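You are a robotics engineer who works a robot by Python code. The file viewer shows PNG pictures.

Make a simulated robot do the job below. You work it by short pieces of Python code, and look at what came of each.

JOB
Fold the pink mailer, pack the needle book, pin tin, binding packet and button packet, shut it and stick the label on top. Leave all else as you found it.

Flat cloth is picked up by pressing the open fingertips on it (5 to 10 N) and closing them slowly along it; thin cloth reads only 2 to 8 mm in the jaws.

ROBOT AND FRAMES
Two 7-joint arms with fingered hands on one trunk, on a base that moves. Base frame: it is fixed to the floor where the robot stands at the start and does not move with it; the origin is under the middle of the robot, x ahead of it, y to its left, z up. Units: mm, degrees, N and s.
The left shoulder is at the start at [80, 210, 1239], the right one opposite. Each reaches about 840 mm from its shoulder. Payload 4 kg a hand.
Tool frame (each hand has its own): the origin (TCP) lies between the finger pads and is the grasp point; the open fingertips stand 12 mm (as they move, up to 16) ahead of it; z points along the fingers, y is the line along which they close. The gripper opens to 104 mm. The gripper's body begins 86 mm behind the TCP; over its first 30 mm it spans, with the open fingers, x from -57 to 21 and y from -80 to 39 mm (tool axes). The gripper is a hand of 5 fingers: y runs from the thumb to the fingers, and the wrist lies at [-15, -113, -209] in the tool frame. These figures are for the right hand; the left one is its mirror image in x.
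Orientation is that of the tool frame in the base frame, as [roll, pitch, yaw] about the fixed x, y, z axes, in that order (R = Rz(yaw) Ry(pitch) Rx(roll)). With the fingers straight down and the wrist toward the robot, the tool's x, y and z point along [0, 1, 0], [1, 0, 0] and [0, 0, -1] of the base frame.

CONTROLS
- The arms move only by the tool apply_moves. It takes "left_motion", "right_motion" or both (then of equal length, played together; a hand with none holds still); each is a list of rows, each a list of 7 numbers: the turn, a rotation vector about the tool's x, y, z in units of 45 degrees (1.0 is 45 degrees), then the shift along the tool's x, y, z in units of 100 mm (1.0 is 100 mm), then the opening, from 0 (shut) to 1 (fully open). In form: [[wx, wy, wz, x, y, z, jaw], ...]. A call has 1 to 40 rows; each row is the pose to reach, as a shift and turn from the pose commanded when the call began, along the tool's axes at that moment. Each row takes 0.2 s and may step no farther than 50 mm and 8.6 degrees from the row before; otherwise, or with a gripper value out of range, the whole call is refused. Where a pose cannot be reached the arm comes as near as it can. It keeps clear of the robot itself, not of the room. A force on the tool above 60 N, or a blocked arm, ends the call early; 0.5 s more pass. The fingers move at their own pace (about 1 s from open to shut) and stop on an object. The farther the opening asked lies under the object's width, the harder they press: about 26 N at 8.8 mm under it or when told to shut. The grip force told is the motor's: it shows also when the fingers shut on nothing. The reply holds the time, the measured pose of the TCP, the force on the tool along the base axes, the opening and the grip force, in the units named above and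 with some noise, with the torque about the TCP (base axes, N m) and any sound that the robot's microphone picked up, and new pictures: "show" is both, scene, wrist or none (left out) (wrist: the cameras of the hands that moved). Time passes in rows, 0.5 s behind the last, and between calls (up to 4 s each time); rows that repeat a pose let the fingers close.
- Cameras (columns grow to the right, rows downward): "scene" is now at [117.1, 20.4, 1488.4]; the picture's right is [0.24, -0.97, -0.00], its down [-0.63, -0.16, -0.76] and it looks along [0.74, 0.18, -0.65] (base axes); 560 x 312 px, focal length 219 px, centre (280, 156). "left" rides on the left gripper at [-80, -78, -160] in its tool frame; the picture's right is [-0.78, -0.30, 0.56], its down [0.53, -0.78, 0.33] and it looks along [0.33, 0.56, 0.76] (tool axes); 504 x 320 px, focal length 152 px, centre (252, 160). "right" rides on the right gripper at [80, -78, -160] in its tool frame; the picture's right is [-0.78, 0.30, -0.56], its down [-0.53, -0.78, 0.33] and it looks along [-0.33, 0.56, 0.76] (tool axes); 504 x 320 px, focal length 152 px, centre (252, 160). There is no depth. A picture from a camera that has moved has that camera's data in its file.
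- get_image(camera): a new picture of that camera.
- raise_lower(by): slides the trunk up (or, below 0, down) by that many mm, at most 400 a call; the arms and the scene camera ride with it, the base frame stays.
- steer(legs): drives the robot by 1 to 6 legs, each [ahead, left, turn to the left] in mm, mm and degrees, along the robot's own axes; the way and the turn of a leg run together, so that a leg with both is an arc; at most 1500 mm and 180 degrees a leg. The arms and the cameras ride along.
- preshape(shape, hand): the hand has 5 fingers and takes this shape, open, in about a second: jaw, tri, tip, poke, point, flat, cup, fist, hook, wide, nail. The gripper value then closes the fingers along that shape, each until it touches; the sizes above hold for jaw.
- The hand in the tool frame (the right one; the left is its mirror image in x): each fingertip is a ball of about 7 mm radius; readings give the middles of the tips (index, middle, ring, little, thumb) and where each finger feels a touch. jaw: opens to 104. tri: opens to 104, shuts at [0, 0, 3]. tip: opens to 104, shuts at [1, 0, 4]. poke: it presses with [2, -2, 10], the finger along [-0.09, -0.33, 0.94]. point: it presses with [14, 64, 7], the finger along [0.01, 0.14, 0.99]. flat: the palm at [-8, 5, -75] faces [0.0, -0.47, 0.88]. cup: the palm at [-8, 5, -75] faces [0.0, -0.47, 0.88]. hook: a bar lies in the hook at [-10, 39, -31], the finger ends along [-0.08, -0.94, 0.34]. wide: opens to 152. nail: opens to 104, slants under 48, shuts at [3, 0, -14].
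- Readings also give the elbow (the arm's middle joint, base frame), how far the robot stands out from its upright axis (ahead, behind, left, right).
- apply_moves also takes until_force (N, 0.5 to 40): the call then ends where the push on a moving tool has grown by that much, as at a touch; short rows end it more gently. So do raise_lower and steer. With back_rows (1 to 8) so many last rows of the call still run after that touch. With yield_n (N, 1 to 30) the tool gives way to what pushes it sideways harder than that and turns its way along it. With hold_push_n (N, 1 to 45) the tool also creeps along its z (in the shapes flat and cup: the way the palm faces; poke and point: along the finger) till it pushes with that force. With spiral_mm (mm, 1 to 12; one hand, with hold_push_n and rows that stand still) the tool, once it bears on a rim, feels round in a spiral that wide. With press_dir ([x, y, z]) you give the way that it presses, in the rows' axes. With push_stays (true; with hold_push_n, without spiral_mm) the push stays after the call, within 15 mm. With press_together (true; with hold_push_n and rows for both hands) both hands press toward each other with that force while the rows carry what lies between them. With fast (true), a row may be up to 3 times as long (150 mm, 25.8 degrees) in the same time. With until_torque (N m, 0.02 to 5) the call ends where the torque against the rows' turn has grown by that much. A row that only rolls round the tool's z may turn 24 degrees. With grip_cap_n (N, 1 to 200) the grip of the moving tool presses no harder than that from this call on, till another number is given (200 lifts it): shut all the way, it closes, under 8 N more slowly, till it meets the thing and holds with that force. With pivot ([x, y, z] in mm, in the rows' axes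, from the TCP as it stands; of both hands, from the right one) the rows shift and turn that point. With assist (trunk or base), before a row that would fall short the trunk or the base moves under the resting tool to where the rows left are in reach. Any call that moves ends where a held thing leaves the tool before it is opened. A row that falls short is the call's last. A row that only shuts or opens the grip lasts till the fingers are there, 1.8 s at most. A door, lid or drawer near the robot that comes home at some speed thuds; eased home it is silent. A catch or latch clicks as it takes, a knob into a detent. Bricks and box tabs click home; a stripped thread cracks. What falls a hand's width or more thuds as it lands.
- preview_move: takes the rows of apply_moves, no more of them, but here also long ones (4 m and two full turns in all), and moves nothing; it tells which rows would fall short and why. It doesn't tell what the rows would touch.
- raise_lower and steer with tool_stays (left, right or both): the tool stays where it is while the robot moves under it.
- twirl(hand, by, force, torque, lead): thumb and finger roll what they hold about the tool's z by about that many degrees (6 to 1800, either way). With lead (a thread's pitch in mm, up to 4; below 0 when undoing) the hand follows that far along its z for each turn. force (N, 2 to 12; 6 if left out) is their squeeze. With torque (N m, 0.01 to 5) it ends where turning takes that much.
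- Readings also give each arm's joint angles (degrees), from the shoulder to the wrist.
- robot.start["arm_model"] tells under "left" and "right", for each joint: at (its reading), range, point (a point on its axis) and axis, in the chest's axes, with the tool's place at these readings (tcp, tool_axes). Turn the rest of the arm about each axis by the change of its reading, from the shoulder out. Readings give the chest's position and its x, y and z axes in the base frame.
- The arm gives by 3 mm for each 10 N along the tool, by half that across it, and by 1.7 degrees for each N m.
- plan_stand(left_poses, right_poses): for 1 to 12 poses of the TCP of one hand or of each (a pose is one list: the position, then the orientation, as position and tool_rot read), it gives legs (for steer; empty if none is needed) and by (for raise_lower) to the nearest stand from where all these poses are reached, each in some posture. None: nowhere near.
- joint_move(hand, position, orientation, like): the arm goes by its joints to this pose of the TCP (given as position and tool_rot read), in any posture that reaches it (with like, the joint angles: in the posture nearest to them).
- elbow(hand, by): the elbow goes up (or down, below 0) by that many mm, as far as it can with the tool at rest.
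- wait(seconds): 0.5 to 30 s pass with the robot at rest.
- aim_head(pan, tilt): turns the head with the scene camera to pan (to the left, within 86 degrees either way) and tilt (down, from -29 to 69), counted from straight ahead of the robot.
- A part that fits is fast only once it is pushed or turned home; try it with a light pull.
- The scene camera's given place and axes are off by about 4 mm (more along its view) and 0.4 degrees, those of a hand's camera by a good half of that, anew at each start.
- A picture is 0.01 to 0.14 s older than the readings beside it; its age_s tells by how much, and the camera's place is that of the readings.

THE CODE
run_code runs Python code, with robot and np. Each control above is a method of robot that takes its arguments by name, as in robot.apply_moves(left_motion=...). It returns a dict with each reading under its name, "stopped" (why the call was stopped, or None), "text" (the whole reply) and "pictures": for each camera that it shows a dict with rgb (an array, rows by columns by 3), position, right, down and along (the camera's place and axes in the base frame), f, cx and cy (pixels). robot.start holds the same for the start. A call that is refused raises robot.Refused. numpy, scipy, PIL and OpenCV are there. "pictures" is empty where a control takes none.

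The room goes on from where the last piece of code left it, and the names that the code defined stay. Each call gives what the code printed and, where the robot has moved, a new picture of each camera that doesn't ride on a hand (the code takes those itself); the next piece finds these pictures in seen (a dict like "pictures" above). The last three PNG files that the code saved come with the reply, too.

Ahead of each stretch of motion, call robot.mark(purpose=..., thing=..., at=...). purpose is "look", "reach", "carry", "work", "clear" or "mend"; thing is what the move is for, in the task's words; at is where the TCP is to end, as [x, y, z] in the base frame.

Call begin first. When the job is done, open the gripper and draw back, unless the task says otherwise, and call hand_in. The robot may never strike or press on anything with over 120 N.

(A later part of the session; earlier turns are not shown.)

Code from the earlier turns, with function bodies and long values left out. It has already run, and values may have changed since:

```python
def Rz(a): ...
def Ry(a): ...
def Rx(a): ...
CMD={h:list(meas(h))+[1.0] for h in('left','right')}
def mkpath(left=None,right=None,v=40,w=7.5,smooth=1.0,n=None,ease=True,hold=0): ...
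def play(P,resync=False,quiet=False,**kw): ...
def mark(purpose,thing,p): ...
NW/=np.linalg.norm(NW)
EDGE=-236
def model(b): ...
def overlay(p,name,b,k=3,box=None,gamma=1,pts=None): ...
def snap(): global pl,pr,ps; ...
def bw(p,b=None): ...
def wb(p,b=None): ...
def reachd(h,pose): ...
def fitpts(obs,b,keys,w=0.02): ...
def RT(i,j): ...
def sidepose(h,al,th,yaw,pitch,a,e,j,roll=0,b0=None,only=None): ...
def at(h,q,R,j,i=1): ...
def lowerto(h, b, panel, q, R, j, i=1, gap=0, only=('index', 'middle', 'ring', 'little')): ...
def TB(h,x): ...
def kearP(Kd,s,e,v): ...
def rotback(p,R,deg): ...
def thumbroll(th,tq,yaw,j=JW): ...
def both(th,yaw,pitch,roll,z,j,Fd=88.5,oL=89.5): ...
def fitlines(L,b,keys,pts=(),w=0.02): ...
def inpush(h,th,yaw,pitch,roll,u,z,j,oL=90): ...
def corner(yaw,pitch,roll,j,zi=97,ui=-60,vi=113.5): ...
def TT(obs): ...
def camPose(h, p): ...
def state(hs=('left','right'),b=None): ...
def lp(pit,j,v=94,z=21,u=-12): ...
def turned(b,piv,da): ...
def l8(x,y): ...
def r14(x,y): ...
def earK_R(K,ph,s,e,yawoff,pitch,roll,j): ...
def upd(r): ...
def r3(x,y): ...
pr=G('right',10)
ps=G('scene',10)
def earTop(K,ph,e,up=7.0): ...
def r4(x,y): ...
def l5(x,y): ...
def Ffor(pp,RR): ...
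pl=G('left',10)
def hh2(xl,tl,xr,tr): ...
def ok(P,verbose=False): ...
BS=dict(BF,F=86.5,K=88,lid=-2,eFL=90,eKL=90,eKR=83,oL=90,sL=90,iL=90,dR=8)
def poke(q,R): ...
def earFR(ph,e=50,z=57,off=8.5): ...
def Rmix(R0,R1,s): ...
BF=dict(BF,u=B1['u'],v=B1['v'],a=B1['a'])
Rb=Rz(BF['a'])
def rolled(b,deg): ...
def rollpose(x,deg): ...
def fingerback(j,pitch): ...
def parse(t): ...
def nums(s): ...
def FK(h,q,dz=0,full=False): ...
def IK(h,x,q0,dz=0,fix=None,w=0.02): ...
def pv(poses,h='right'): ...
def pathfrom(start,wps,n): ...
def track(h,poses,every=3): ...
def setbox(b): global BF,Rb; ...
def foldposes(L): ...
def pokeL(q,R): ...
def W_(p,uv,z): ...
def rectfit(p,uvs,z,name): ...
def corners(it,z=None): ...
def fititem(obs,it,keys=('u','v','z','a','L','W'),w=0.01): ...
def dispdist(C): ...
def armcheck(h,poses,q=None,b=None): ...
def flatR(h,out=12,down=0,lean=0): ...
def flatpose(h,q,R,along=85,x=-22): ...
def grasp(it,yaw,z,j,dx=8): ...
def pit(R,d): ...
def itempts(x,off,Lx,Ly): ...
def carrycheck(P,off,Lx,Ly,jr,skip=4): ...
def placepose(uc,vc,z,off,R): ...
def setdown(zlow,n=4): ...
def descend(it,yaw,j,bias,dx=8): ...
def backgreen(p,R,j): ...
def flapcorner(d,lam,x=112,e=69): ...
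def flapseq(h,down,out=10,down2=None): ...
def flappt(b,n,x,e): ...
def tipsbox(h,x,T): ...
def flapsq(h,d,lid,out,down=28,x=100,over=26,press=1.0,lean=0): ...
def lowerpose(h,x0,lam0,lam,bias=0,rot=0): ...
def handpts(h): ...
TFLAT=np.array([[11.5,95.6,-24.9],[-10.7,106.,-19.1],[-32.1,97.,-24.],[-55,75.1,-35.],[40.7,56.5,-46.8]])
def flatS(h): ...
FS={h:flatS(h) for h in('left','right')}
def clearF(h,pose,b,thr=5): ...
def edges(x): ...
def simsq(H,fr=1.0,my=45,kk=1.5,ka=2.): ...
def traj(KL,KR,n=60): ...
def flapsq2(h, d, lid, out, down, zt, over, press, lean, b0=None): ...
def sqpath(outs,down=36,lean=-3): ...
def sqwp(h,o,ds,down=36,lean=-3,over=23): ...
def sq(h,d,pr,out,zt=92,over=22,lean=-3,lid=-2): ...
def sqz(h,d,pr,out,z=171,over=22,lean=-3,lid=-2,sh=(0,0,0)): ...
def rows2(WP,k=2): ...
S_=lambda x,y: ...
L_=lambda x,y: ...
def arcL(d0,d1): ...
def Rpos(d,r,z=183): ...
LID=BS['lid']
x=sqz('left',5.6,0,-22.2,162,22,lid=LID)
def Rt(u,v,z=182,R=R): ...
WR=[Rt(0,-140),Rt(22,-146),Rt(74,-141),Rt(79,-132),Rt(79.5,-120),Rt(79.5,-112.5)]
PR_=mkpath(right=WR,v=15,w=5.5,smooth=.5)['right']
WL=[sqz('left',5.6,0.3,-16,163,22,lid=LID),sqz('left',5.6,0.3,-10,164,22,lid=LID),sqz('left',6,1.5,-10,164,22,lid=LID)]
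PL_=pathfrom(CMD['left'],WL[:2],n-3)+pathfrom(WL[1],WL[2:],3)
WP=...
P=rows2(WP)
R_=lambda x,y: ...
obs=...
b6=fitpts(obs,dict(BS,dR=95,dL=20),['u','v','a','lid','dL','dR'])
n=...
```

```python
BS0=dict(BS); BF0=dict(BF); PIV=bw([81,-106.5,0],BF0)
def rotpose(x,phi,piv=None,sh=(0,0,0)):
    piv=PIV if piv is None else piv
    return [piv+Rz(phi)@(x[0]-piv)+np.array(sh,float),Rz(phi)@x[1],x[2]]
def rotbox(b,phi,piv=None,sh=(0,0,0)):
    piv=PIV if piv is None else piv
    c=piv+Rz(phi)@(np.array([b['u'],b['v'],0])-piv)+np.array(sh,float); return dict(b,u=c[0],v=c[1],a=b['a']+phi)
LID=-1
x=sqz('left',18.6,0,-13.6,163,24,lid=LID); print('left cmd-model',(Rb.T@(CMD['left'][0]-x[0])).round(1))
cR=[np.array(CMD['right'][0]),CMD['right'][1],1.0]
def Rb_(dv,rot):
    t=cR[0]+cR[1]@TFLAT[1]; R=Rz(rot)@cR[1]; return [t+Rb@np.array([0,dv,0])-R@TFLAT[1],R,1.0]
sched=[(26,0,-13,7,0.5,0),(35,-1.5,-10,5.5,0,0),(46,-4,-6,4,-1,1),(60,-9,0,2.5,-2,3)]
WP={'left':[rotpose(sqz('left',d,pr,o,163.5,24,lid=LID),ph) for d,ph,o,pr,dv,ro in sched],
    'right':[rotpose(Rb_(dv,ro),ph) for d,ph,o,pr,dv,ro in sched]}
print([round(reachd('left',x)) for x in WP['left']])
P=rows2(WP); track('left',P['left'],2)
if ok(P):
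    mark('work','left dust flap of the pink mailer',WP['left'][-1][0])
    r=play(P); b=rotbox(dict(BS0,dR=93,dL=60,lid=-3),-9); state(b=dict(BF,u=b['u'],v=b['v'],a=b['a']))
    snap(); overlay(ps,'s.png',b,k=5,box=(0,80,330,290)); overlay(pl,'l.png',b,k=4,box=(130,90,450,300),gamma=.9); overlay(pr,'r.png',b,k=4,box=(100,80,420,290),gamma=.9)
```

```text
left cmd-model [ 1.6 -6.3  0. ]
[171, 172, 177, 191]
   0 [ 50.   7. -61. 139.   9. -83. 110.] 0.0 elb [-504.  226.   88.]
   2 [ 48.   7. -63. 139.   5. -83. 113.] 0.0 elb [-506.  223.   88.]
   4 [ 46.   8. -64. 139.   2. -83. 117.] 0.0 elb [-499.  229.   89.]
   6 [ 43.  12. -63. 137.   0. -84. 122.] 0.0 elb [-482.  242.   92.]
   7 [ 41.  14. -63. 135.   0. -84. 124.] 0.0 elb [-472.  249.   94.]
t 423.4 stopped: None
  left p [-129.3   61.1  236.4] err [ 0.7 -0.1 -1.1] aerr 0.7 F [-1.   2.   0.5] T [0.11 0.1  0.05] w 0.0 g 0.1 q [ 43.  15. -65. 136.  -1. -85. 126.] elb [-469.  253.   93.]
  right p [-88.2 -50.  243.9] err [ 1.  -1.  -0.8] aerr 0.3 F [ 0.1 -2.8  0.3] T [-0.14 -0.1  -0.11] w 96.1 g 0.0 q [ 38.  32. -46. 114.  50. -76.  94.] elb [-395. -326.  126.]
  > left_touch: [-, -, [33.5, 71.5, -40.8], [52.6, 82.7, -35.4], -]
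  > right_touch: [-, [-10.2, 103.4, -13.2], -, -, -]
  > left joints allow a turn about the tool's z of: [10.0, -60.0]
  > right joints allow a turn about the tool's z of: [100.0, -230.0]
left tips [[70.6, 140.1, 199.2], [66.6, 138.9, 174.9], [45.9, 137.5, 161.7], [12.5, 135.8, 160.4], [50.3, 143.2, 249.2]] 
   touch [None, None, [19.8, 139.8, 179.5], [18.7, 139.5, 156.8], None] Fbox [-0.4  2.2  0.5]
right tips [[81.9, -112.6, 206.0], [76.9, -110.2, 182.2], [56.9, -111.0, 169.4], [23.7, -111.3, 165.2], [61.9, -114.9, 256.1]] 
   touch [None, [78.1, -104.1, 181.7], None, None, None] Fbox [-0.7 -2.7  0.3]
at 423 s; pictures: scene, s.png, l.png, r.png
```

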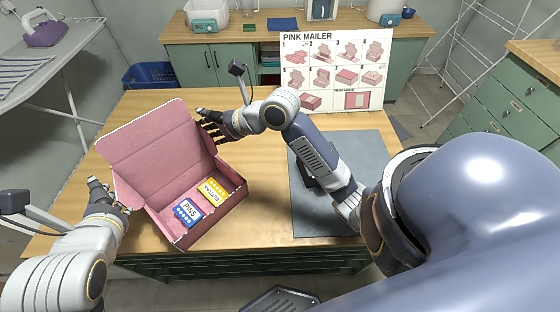

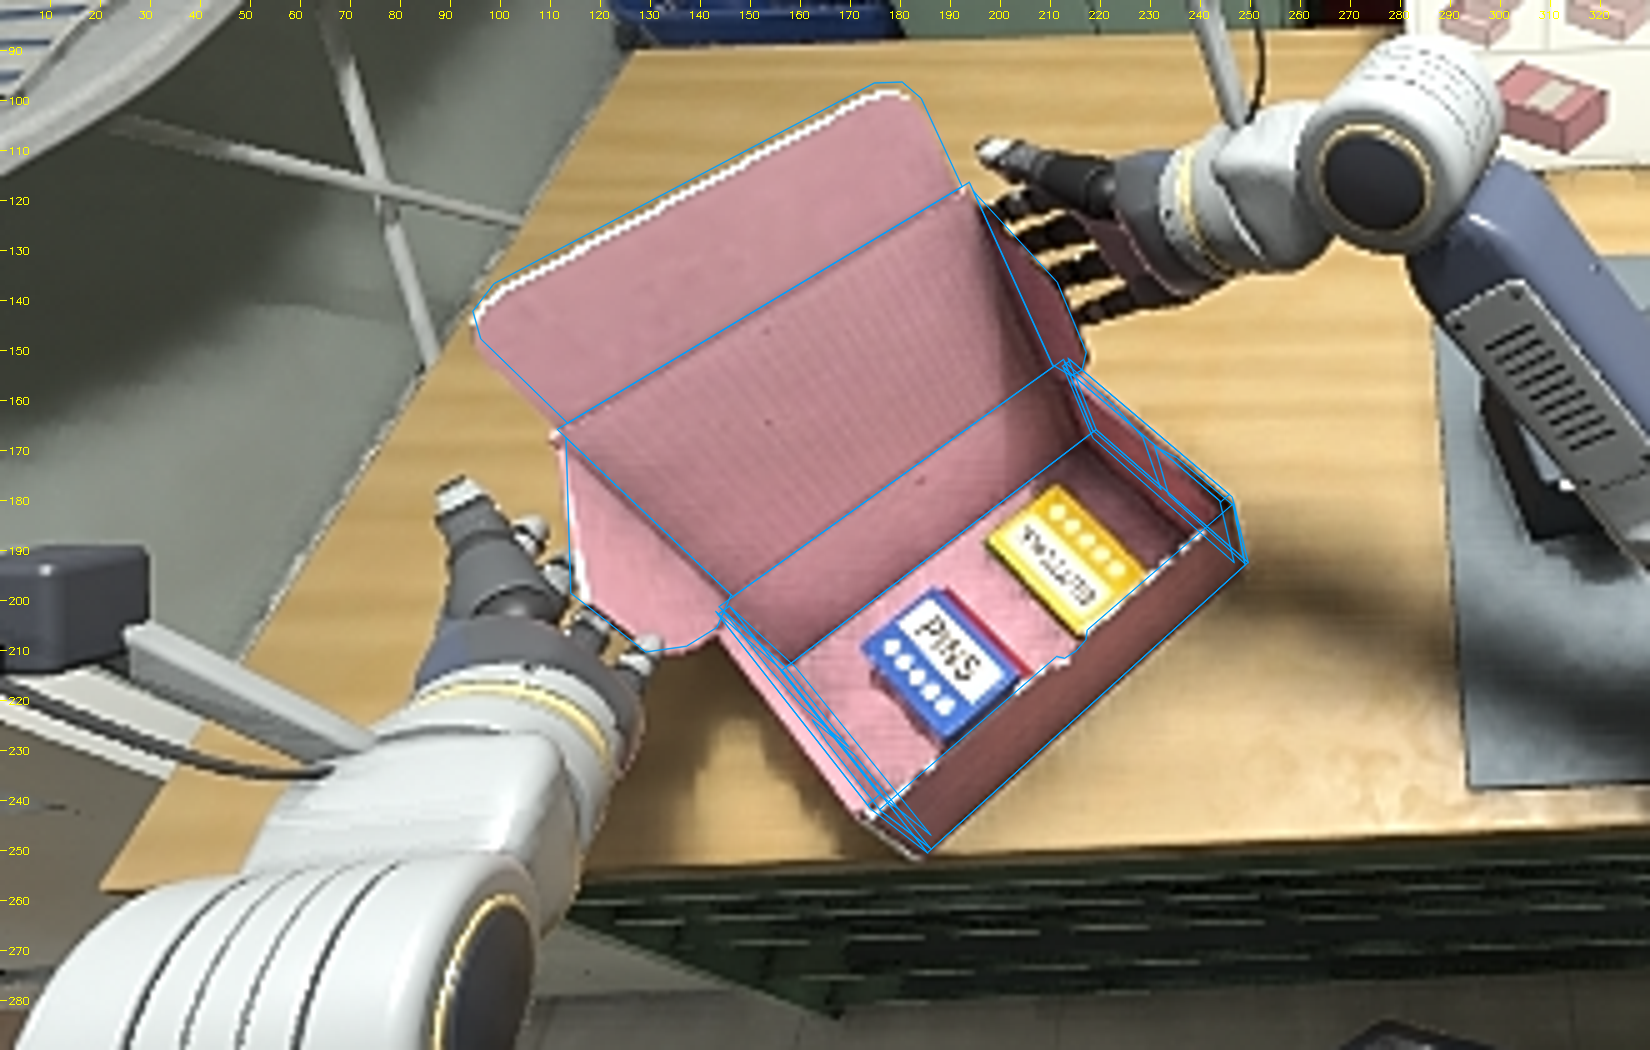

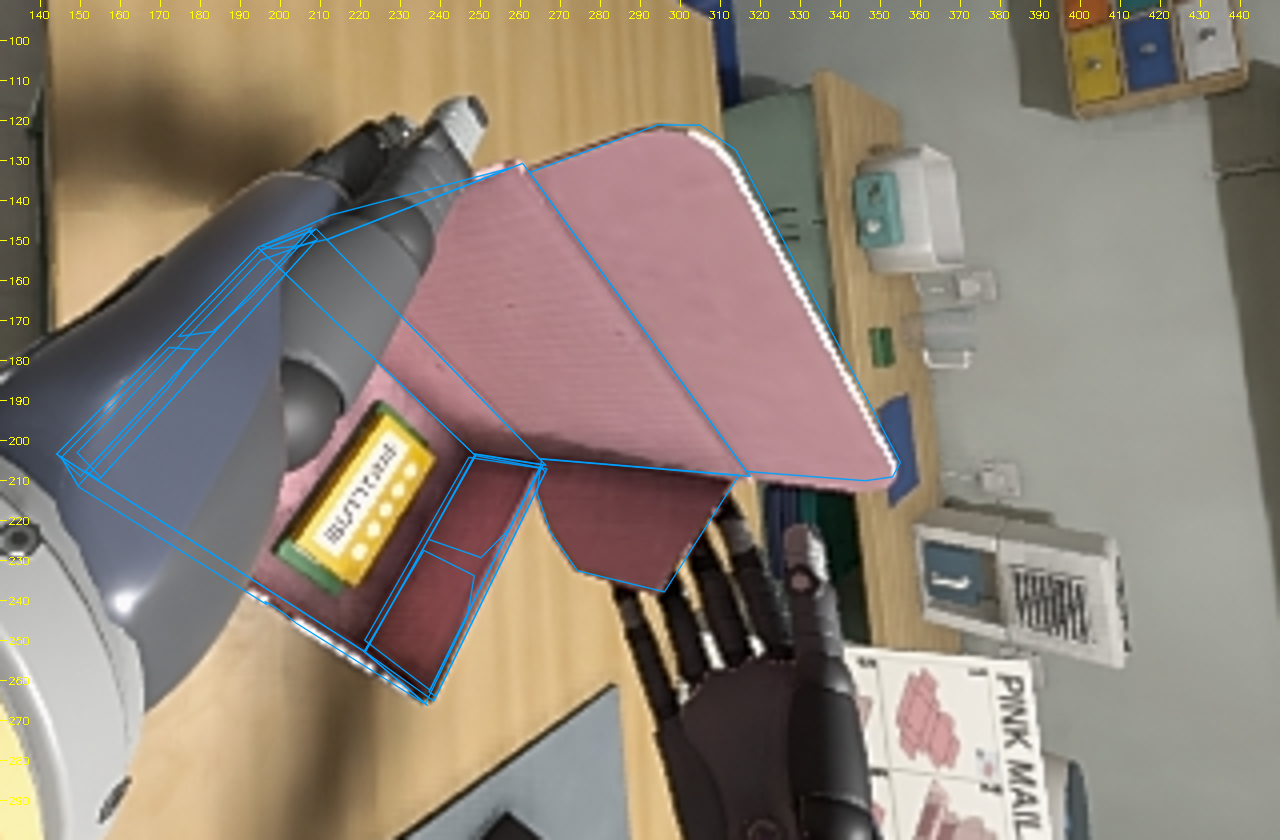

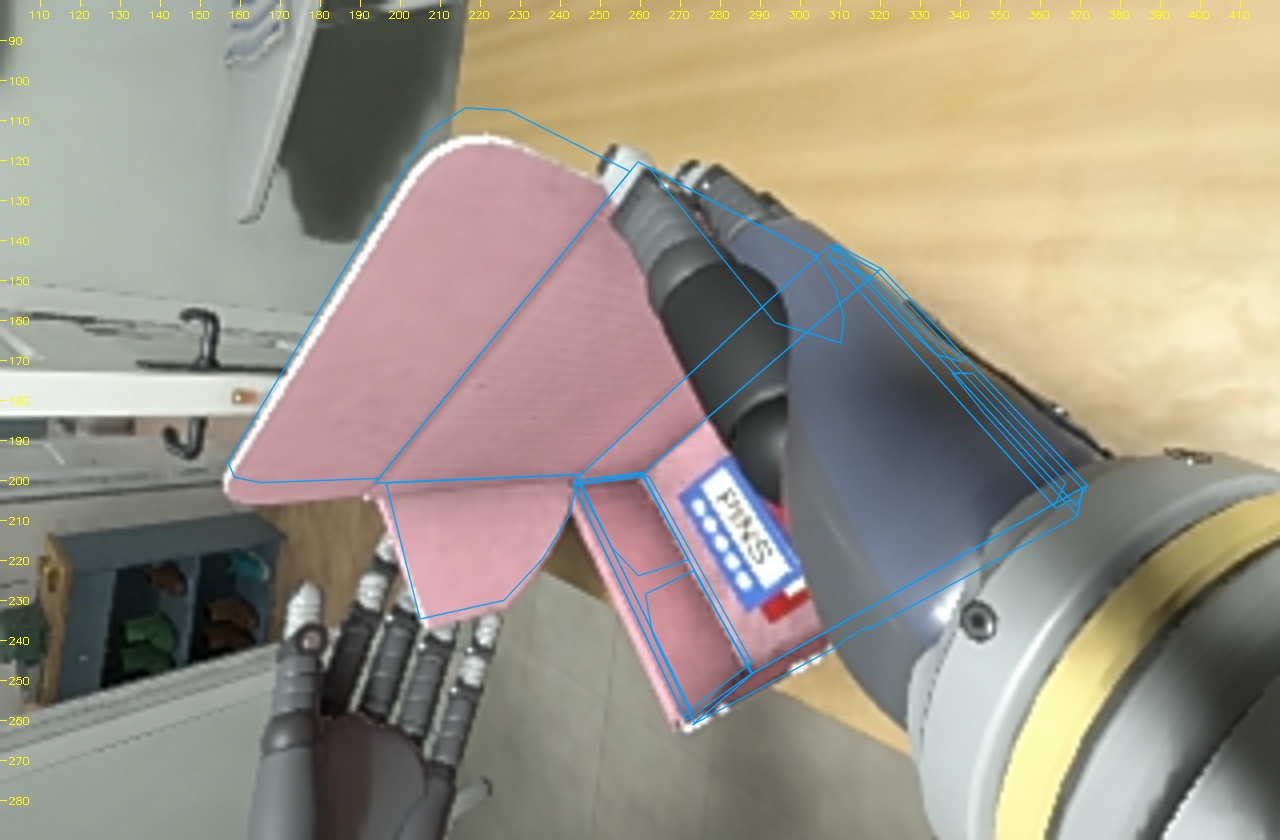

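```python
sched=[(72,-14,2,2,-2.5,3),(83,-19,2,1.5,-3,3),(90,-24,1,1.5,-3,3),(94,-29,1,1.5,-3,3)]
WP={'left':[rotpose(sqz('left',d,pr,o,163.5,25,lid=-2),ph) for d,ph,o,pr,dv,ro in sched],
    'right':[rotpose(Rb_(dv,ro),ph) for d,ph,o,pr,dv,ro in sched]}
print([round(reachd('left',x)) for x in WP['left']],[round(reachd('right',x)) for x in WP['right']])
P=rows2(WP); track('left',P['left'],3); track('right',P['right'],3); armcheck('right',P['right'])
if ok(P):
    mark('work','left dust flap of the pink mailer',WP['left'][-1][0])
    r=play(P); b=rotbox(dict(BS0,dR=93,dL=94,lid=-3),-29); state(b=dict(BF,u=b['u'],v=b['v'],a=b['a']))
    snap(); overlay(ps,'s.png',b,k=5,box=(0,80,330,290)); overlay(pl,'l.png',b,k=4,box=(130,90,450,300),gamma=.9); overlay(pr,'r.png',b,k=4,box=(100,80,420,290),gamma=.9)
```

```text
[206, 223, 244, 269] [288, 281, 276, 275]
   0 [ 44.  17. -64. 134.   4. -83. 124.] 0.0 elb [-464.  260.   98.]
   3 [ 46.  22. -60. 129.  18. -79. 118.] 0.0 elb [-448.  280.  106.]
   6 [ 48.  28. -56. 122.  34. -75. 108.] 0.0 elb [-434.  302.  117.]
   7 [ 49.  30. -55. 119.  39. -74. 105.] 0.0 elb [-428.  309.  122.]
   0 [ 36.  32. -46. 114.  47. -76.  97.] 0.0 elb [-395. -327.  126.]
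   3 [ 32.  31. -48. 117.  35. -75. 107.] 0.0 elb [-394. -316.  123.]
   6 [ 27.  31. -49. 118.  22. -76. 118.] 0.0 elb [-388. -304.  122.]
   7 [ 25.  31. -49. 118.  18. -77. 122.] 0.0 elb [-385. -301.  122.]
right forearm to disp 50 table 67 box 173; q6 -77..-75 q end [ 25.  31. -49. 118.  18. -77. 122.]
t 425.6 stopped: None
  left p [-78.3  66.6 236.9] err [ 0.3 -0.1 -0.6] aerr 0.8 F [-0.3  2.7 -1.3] T [0.1  0.08 0.16] w 0.0 g 0.1 q [ 49.  30. -56. 120.  38. -74. 106.] elb [-431.  311.  119.]
  right p [-70.1 -25.8 244.2] err [ 0.6 -1.1 -0.5] aerr 0.7 F [ 0.7 -3.4 -0.2] T [-0.18 -0.04 -0.16] w 96.1 g 0.1 q [ 26.  31. -50. 119.  18. -78. 122.] elb [-384. -301.  121.]
  > left_touch: [[-11.8, 94.1, -19.4], [10.3, 104.2, -15.0], [33.4, 94.7, -19.2], -, -]
  > right_touch: [[11.7, 92.9, -18.4], [-11.3, 104.3, -12.9], [-33.4, 95.8, -18.1], -, -]
  > left joints allow a turn about the tool's z of: [240.0, -90.0]
  > right joints allow a turn about the tool's z of: [80.0, -280.0]
left tips [[63.6, 113.8, 199.8], [58.5, 113.2, 174.9], [38.9, 111.5, 164.0], [5.0, 109.6, 160.1], [42.9, 116.7, 249.7]] 
   touch [[64.0, 108.0, 199.6], [60.1, 107.6, 175.2], [38.3, 105.1, 162.5], None, None] Fbox [-0.5  2.7 -1.3]
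right tips [[81.6, -113.7, 206.6], [77.0, -111.9, 181.6], [57.0, -110.6, 169.2], [23.3, -112.7, 166.0], [61.8, -115.5, 256.8]] 
   touch [[81.3, -105.8, 206.8], [77.9, -105.5, 180.7], [56.8, -105.7, 168.8], None, None] Fbox [ 0.9 -3.3 -0.2]
at 426 s; pictures: scene, s.png, l.png, r.png
```

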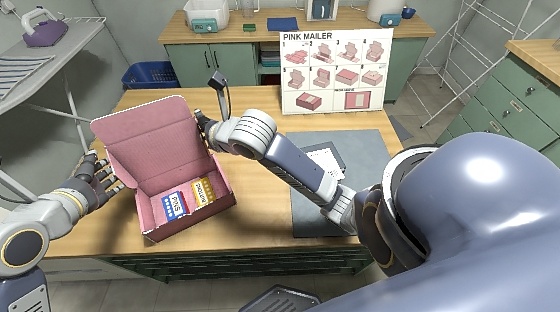

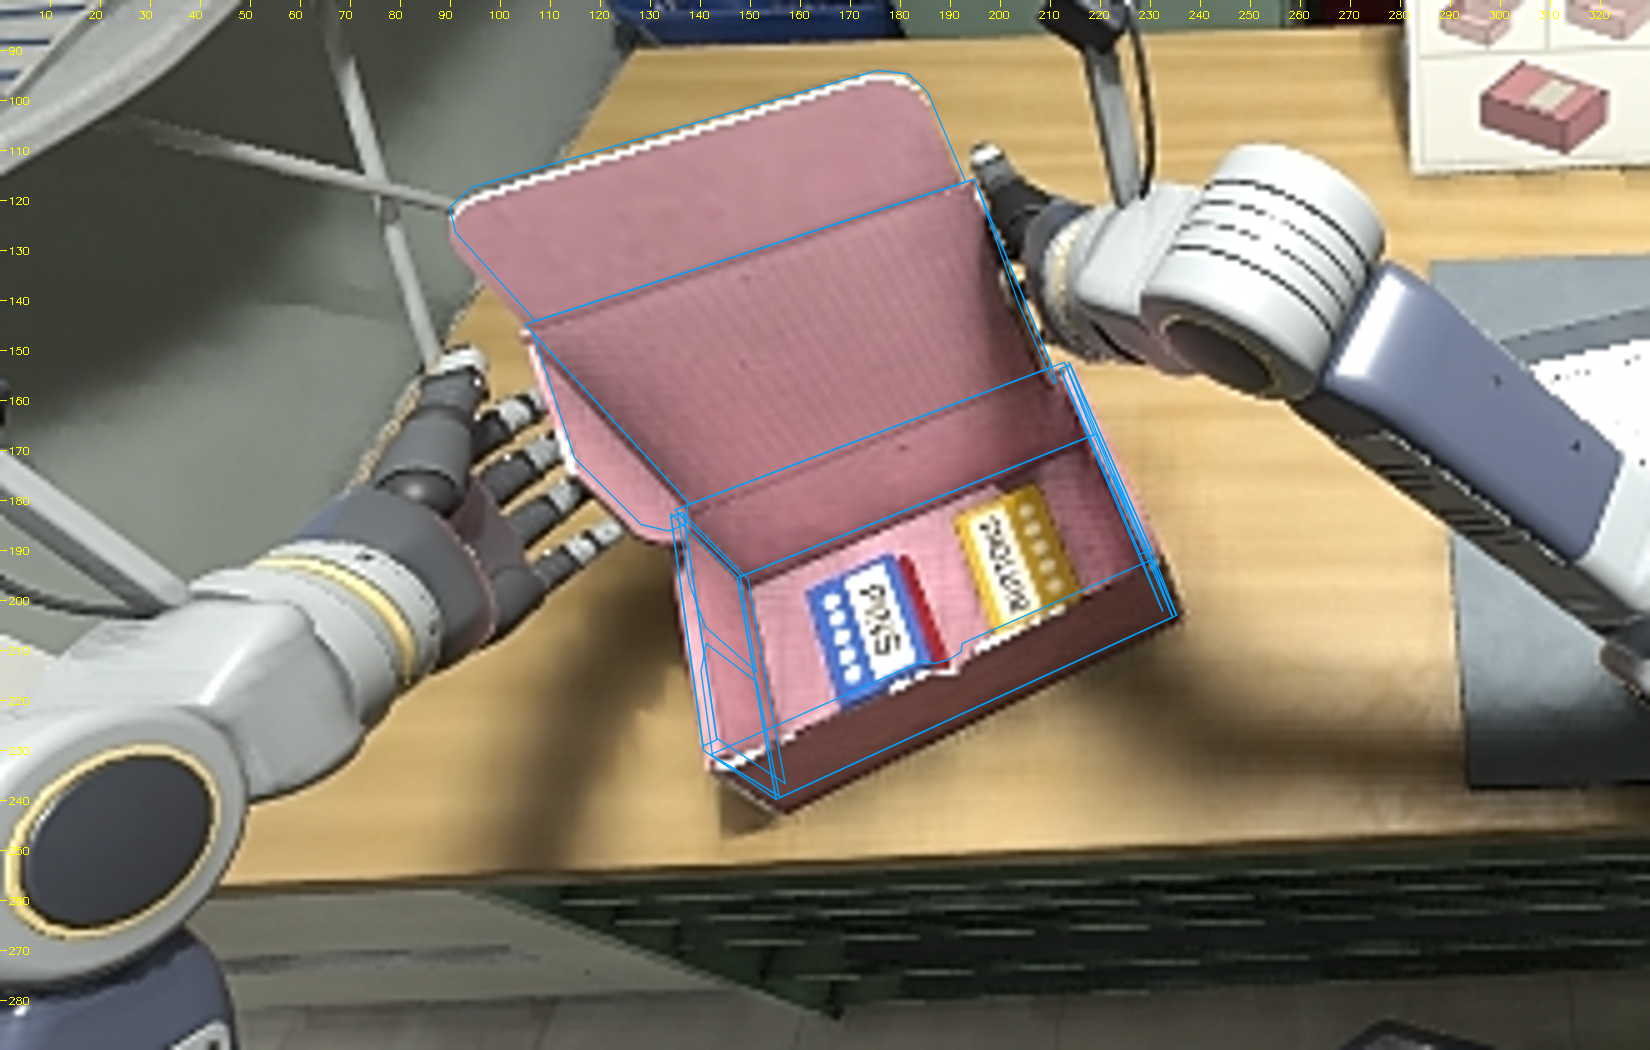

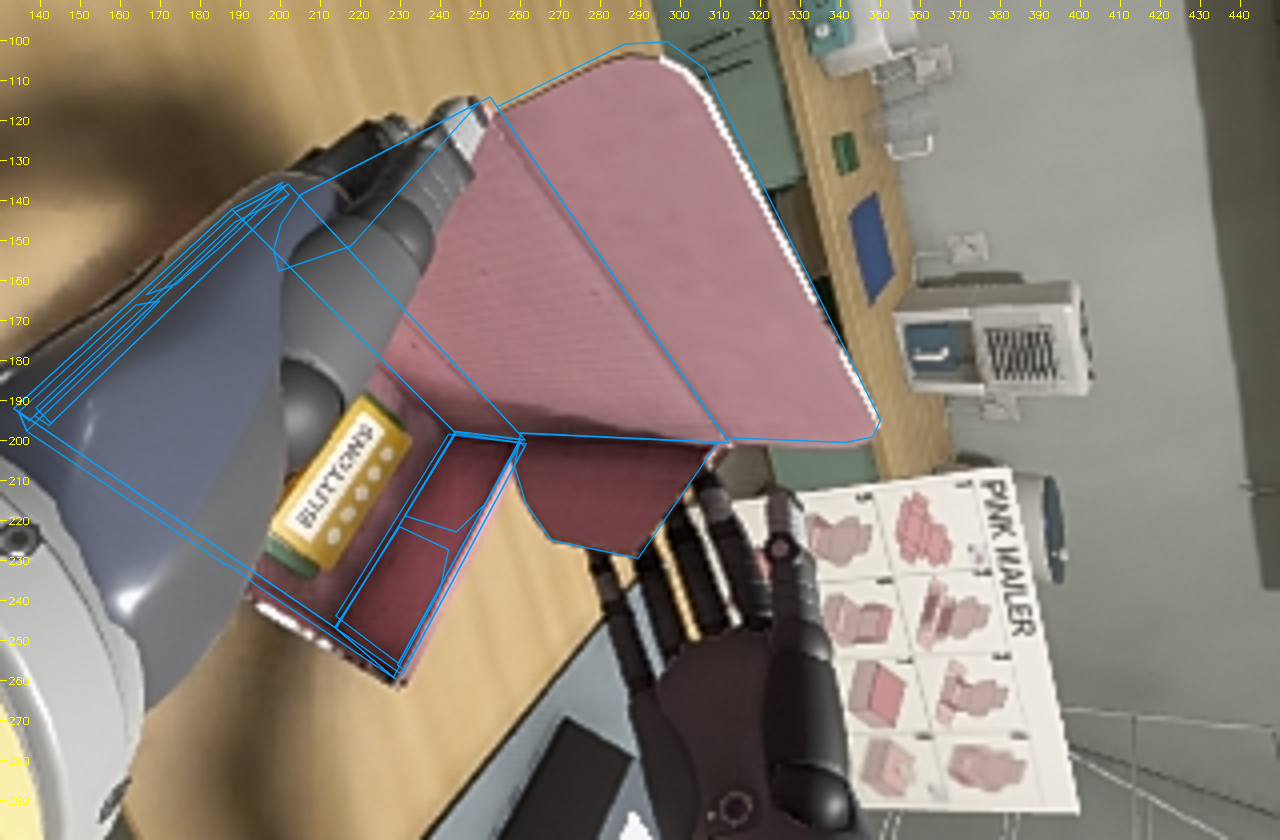

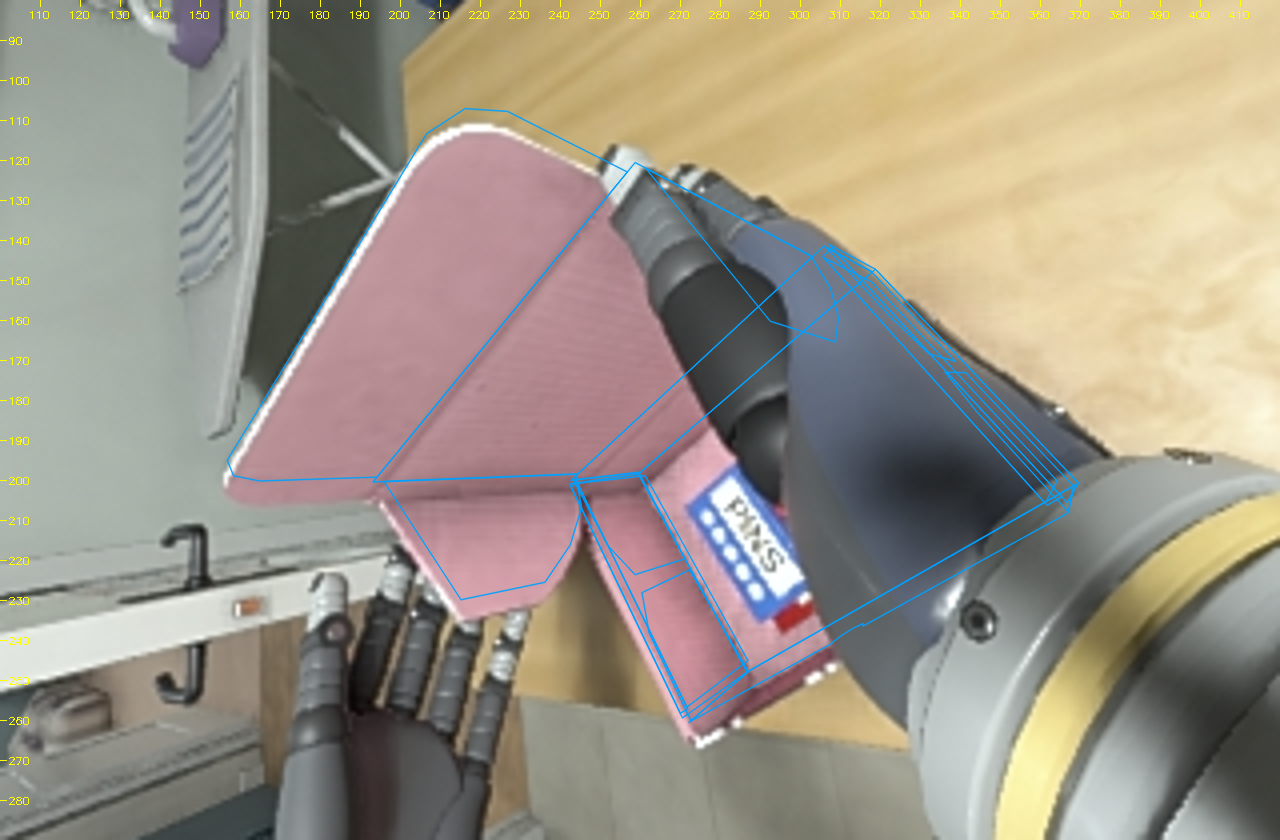

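```python
obs=[(ps,'lid',2,S_(522,331)),(ps,'lid',1,S_(975,184)),(ps,'lid',3,S_(688,516)),(ps,'dL',2,S_(570,472)),(ps,'dL',3,S_(636,537)),(ps,'front',2,S_(712,768)),(ps,'bottom',3,S_(783,815)),(ps,'front',8,S_(1163,566)),(ps,'bottom',0,S_(1183,622)),
(pl,'lid',2,L_(488,107)),(pl,'lid',1,L_(724,446)),(pl,'lid',0,L_(520,436)),(pl,'front',8,L_(400,686)),(pl,'dR',2,L_(636,559)),(pl,'dR',3,L_(552,542)),
(pr,'lid',2,R_(374,498)),(pr,'dL',2,R_(460,619)),(pr,'dL',3,R_(546,601)),(pr,'front',2,R_(696,747)),(pr,'lid',3,R_(578,493))]
b7=fitpts(obs,b,['u','v','a','lid','dL','dR'])
BS.update(lid=b7['lid'],dL=b7['dL'],dR=b7['dR']); setbox(b7); state()
print(model(BS)['bottom'][:,:2]@NW[:2]-EDGE)
O_=np.array([79.3,0,78.5])
def low2(h,x0,lam0,lam,dz=0,rot=0,du=0):
    s=1 if h=='left' else -1; tip=(TFLAT[1]*.6+TFLAT[2]*.25+TFLAT[0]*.15)*[-s,1,1]; q=wb(x0[0]+x0[1]@tip,BF)
    v2=Ry(-(lam-lam0))@(q-O_); R=Rb@Ry(-rot)@Rb.T@x0[1]
    return [bw(O_+v2+[du,0,dz],BF)-R@tip,R,1.0]
for lam in(0,15,30,40,45,50):
    for h in FS:
        x=low2(h,CMD[h],BS['lid'],lam,-3,lam*.2); bb=dict(BS,lid=lam)
        print(lam,h,round(reachd(h,x)),tipsbox(h,x,TFLAT)[:,[0,2]].round().tolist(),{k:v for k,v in clearF(h,x,bb,8).items() if not k.endswith(('dL','dR'))})
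```

```text
{'u': -88.9, 'v': 22.2, 'a': -2.4, 'lid': -4.0, 'dL': 91.5, 'dR': 95.2} res [ 0.   0.9 -0.6 -0.4  0.3  0.3 -0.5 -0.2 -0.1  0.3  1.3  0.2  0.1 -0.4 -1.1 -0.5 -0.1 -0.7 -2.7 -0.7  0.5 -0.5 -1.4  0.3 -1.6  0.6 -0.1  0.4 -1.1  0.4  0.4
 -0.7  0.3 -0.3  0.2 -0.4  1.2 -2.1  1.1 -1.6]
left tips [[73.3, 112.9, 199.8], [68.2, 112.4, 174.9], [48.7, 111.2, 164.0], [14.7, 110.0, 160.1], [52.7, 116.2, 249.7]] 
   touch [[73.6, 107.0, 199.6], [69.7, 106.8, 175.2], [47.9, 104.7, 162.5], None, None] Fbox [-0.4  2.7 -1.3]
right tips [[85.9, -115.1, 206.6], [81.3, -113.1, 181.6], [61.3, -111.4, 169.2], [27.6, -112.6, 166.0], [66.0, -116.4, 256.8]] 
   touch [[85.7, -107.1, 206.8], [82.4, -106.7, 180.7], [61.3, -106.5, 168.8], None, None] Fbox [ 0.8 -3.3 -0.2]
[131.01050345 268.02405361 163.88596885  26.87241869]
0 left 263 [[66.0, 195.0], [62.0, 171.0], [41.0, 159.0], [8.0, 155.0], [47.0, 245.0]] {'indextip>lid': 7.1}
0 right 268 [[78.0, 204.0], [74.0, 179.0], [53.0, 167.0], [20.0, 163.0], [59.0, 253.0]] {'index>lid': 7.4, 'indextip>lid': -1.7, 'middle>lid': 6.5, 'middletip>lid': -1.1}
15 left 237 [[40.0, 187.0], [38.0, 162.0], [18.0, 150.0], [-15.0, 144.0], [19.0, 236.0]] {'indextip>lid': 3.5}
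15 right 241 [[50.0, 198.0], [48.0, 173.0], [27.0, 160.0], [-6.0, 155.0], [28.0, 247.0]] {'index>lid': 3.9, 'indextip>lid': -1.9, 'middle>lid': 6.5, 'middletip>lid': -0.2, 'thumbtip>tuck': 5.1}
30 left 222 [[18.0, 172.0], [17.0, 147.0], [-2.0, 134.0], [-35.0, 126.0], [-6.0, 220.0]] {'indextip>lid': 0.6, 'thumbtip>tuck': 3.4}
30 right 222 [[24.0, 185.0], [24.0, 160.0], [4.0, 147.0], [-29.0, 139.0], [0.0, 233.0]] {'index>lid': 2.3, 'indextip>lid': -0.2, 'middle>lid': 6.4, 'middletip>lid': 0.9, 'thumb>tuck': -0.1, 'thumbtip>tuck': -1.3}
40 left 219 [[6.0, 160.0], [6.0, 135.0], [-13.0, 121.0], [-46.0, 112.0], [-20.0, 207.0]] {'index>lid': 5.6, 'indextip>lid': -0.8, 'thumbtip>lid': 6.1, 'thumb>tuck': -0.2, 'thumbtip>tuck': -1.9}
40 right 217 [[10.0, 174.0], [10.0, 149.0], [-9.0, 135.0], [-42.0, 126.0], [-16.0, 221.0]] {'index>lid': 2.5, 'indextip>lid': 1.1, 'middle>lid': 6.4, 'middletip>lid': 1.8, 'thumb>tuck': -5.2, 'thumbtip>tuck': 3.0}
45 left 220 [[0.0, 153.0], [1.0, 128.0], [-18.0, 113.0], [-50.0, 104.0], [-26.0, 199.0]] {'index>lid': 4.6, 'indextip>lid': -1.3, 'thumbtip>lid': 6.4, 'thumb>tuck': -4.6, 'thumbtip>tuck': -1.7}
45 right 216 [[3.0, 167.0], [4.0, 142.0], [-15.0, 128.0], [-47.0, 118.0], [-24.0, 213.0]] {'index>lid': 2.9, 'indextip>lid': 1.7, 'middle>lid': 6.4, 'middletip>lid': 2.3, 'thumb>tuck': -5.9, 'thumbtip>tuck': 7.1}
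50 left 223 [[-4.0, 146.0], [-3.0, 120.0], [-22.0, 106.0], [-54.0, 96.0], [-32.0, 191.0]] {'index>lid': 3.7, 'indextip>lid': -1.7, 'thumbtip>lid': 7.8, 'thumb>tuck': -6.3, 'thumbtip>tuck': 1.1}
50 right 218 [[-3.0, 160.0], [-2.0, 135.0], [-20.0, 120.0], [-52.0, 110.0], [-30.0, 206.0]] {'index>lid': 3.4, 'indextip>lid': 2.4, 'middle>lid': 6.3, 'middletip>lid': 2.7, 'thumb>tuck': -6.0}
at 426 s; pictures: none, as the robot has not moved
```

```python
def low3(h,x0,lam0,lam,dz,rot,dlean,dout,dv):
    s=1 if h=='left' else -1; tip=(TFLAT[1]*.7+TFLAT[2]*.3)*[-s,1,1]; q=wb(x0[0]+x0[1]@tip,BF)
    v2=Ry(-(lam-lam0))@(q-O_); R=Rb@Ry(-rot)@Rz(s*dout)@Rx(s*dlean)@Rb.T@x0[1]
    return [bw(O_+v2+[0,-s*dv,dz],BF)-R@tip,R,1.0]
WP={h:[] for h in FS}
for lam,dz,f in((0,-2,.2),(6,-3.5,.5),(14,-4,.8),(22,-4,1),(30,-3.5,1),(38,-3,1),(46,-2.5,1)):
    for h in FS:
        x=low3(h,CMD[h],BS['lid'],lam,dz,max(lam,0)*.15,-5.5*f,(-4.5 if h=='left' else -1)*f,(1.0 if h=='left' else 0.3)*f); WP[h].append(x)
        if lam in(22,38,46): print(lam,h,tipsbox(h,x,TFLAT).round().tolist(),clearF(h,x,dict(BS,lid=lam),2))
P=rows2(WP); track('left',P['left'],4); track('right',P['right'],4); armcheck('right',P['right'])
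print(ok(P,True))
```

```text
22 left [[32.0, 113.0, 179.0], [30.0, 109.0, 154.0], [10.0, 109.0, 142.0], [-24.0, 110.0, 136.0], [11.0, 122.0, 228.0]] {'indextip>lid': 1.1, 'indextip>dL': -1.6, 'middle>dL': -0.3, 'middletip>dL': -4.8, 'ring>dL': -0.2, 'ringtip>dL': -4.4, 'littletip>dL': -1.0}
22 right [[40.0, -115.0, 191.0], [38.0, -111.0, 166.0], [18.0, -110.0, 154.0], [-15.0, -109.0, 148.0], [18.0, -122.0, 240.0]] {'indextip>lid': 1.5, 'middletip>lid': -0.7, 'indextip>dR': 1.5, 'middle>dR': 1.3, 'middletip>dR': -3.1, 'ring>dR': 1.9, 'ringtip>dR': -2.4, 'littletip>dR': -0.4}
38 left [[12.0, 113.0, 162.0], [11.0, 109.0, 137.0], [-9.0, 109.0, 124.0], [-42.0, 110.0, 117.0], [-11.0, 122.0, 210.0]] {'indextip>lid': -1.4, 'indextip>dL': -1.7, 'middle>dL': -0.4, 'middletip>dL': -4.7, 'ring>dL': -0.2, 'ringtip>dL': -4.4, 'littletip>dL': -2.0}
38 right [[16.0, -115.0, 176.0], [15.0, -111.0, 151.0], [-4.0, -110.0, 138.0], [-37.0, -109.0, 131.0], [-8.0, -122.0, 223.0]] {'middletip>lid': -0.4, 'middle>dR': 1.2, 'middletip>dR': -3.1, 'ring>dR': 1.8, 'ringtip>dR': -2.3, 'littletip>dR': -0.5}
46 left [[4.0, 113.0, 152.0], [3.0, 109.0, 127.0], [-16.0, 109.0, 114.0], [-49.0, 110.0, 106.0], [-20.0, 122.0, 199.0]] {'indextip>lid': -1.8, 'indextip>dL': -1.8, 'middle>dL': -0.4, 'middletip>dL': -4.7, 'ring>dL': -0.3, 'ringtip>dL': -4.4, 'littletip>dL': -2.8}
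46 right [[6.0, -115.0, 166.0], [6.0, -111.0, 141.0], [-14.0, -110.0, 128.0], [-46.0, -109.0, 120.0], [-18.0, -122.0, 213.0]] {'middletip>lid': -0.2, 'middle>dR': 1.1, 'middletip>dR': -3.0, 'ring>dR': 1.7, 'ringtip>dR': -2.3, 'littletip>dR': -0.7}
   0 [ 50.  29. -56. 120.  40. -74. 104.] 0.0 elb [-433.  309.  119.]
   4 [ 58.  21. -57. 122.  45. -73.  94.] 0.0 elb [-471.  284.  102.]
   8 [ 66.   7. -57. 125.  48. -75.  79.] 0.0 elb [-513.  223.   87.]
   12 [ 69.  -9. -52. 126.  46. -79.  61.] 0.0 elb [-543.  143.   92.]
   13 [ 69. -12. -50. 126.  47. -79.  57.] 0.0 elb [-549.  127.   96.]
   0 [ 26.  30. -50. 119.  18. -76. 122.] 0.0 elb [-388. -302.  120.]
   4 [ 30.  21. -52. 124.  17. -73. 118.] 0.0 elb [-431. -290.  102.]
   8 [ 35.   6. -54. 128.  14. -67. 107.] 0.0 elb [-498. -254.   87.]
   12 [ 35. -11. -50. 130.  13. -59.  91.] 0.0 elb [-570. -202.   94.]
   13 [ 34. -14. -48. 130.  13. -57.  87.] 0.0 elb [-587. -191.   99.]
right forearm to disp 52 table 44 box 180; q6 -76..-57 q end [ 34. -14. -48. 130.  13. -57.  87.]
every row is in reach
True
at 426 s; pictures: scene
```

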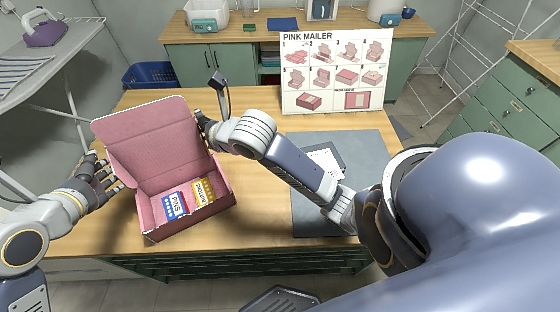

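```python
WPall=WP; P=rows2({h:WP[h][:4] for h in WP})
if ok(P):
    mark('work','lid of the pink mailer',WP['left'][3][0])
    r=play(P); state(); b=dict(BS,lid=22)
    snap(); overlay(ps,'s.png',b,k=5,box=(0,80,330,290)); overlay(pl,'l.png',b,k=4,box=(130,90,450,300),gamma=.9); overlay(pr,'r.png',b,k=4,box=(100,80,420,290),gamma=.9)
```

```text
t 427.9 stopped: None
  left p [-123.4   79.1  220.3] err [2.1 0.6 1. ] aerr 1.1 F [0.6 3.1 1.4] T [ 0.25 -0.15  0.14] w 95.9 g 0.1 q [ 65.  10. -57. 125.  47. -74.  83.] elb [-501.  238.   88.]
  right p [-117.7  -31.   230.4] err [ 1.6 -1.2 -1. ] aerr 0.7 F [-0.4 -1.5  1.1] T [-0.18 -0.04 -0.15] w 0.2 g 0.0 q [ 34.   9. -54. 128.  14. -68. 109.] elb [-485. -261.   89.]
  > left_touch: [-, [11.6, 102.8, -12.1], -, -, -]
  > right_touch: [-, [-11.2, 105.9, -14.7], -, -, -]
  > left joints allow a turn about the tool's z of: [230.0, -100.0]
  > right joints allow a turn about the tool's z of: [80.0, -40.0]
left tips [[34.2, 114.0, 181.5], [31.3, 108.3, 158.2], [11.6, 110.1, 143.4], [-21.7, 112.9, 138.7], [12.0, 124.2, 229.5]] 
   touch [None, [31.3, 103.5, 156.5], None, None, None] Fbox [0.5 3.2 1.4]
right tips [[42.7, -116.9, 190.9], [39.5, -114.1, 165.0], [19.3, -112.9, 152.7], [-13.4, -112.1, 146.9], [19.3, -123.9, 239.3]] 
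   touch [None, [40.7, -108.9, 165.2], None, None, None] Fbox [-0.4 -1.5  1.1]
at 428 s; pictures: scene, s.png, l.png, r.png
```

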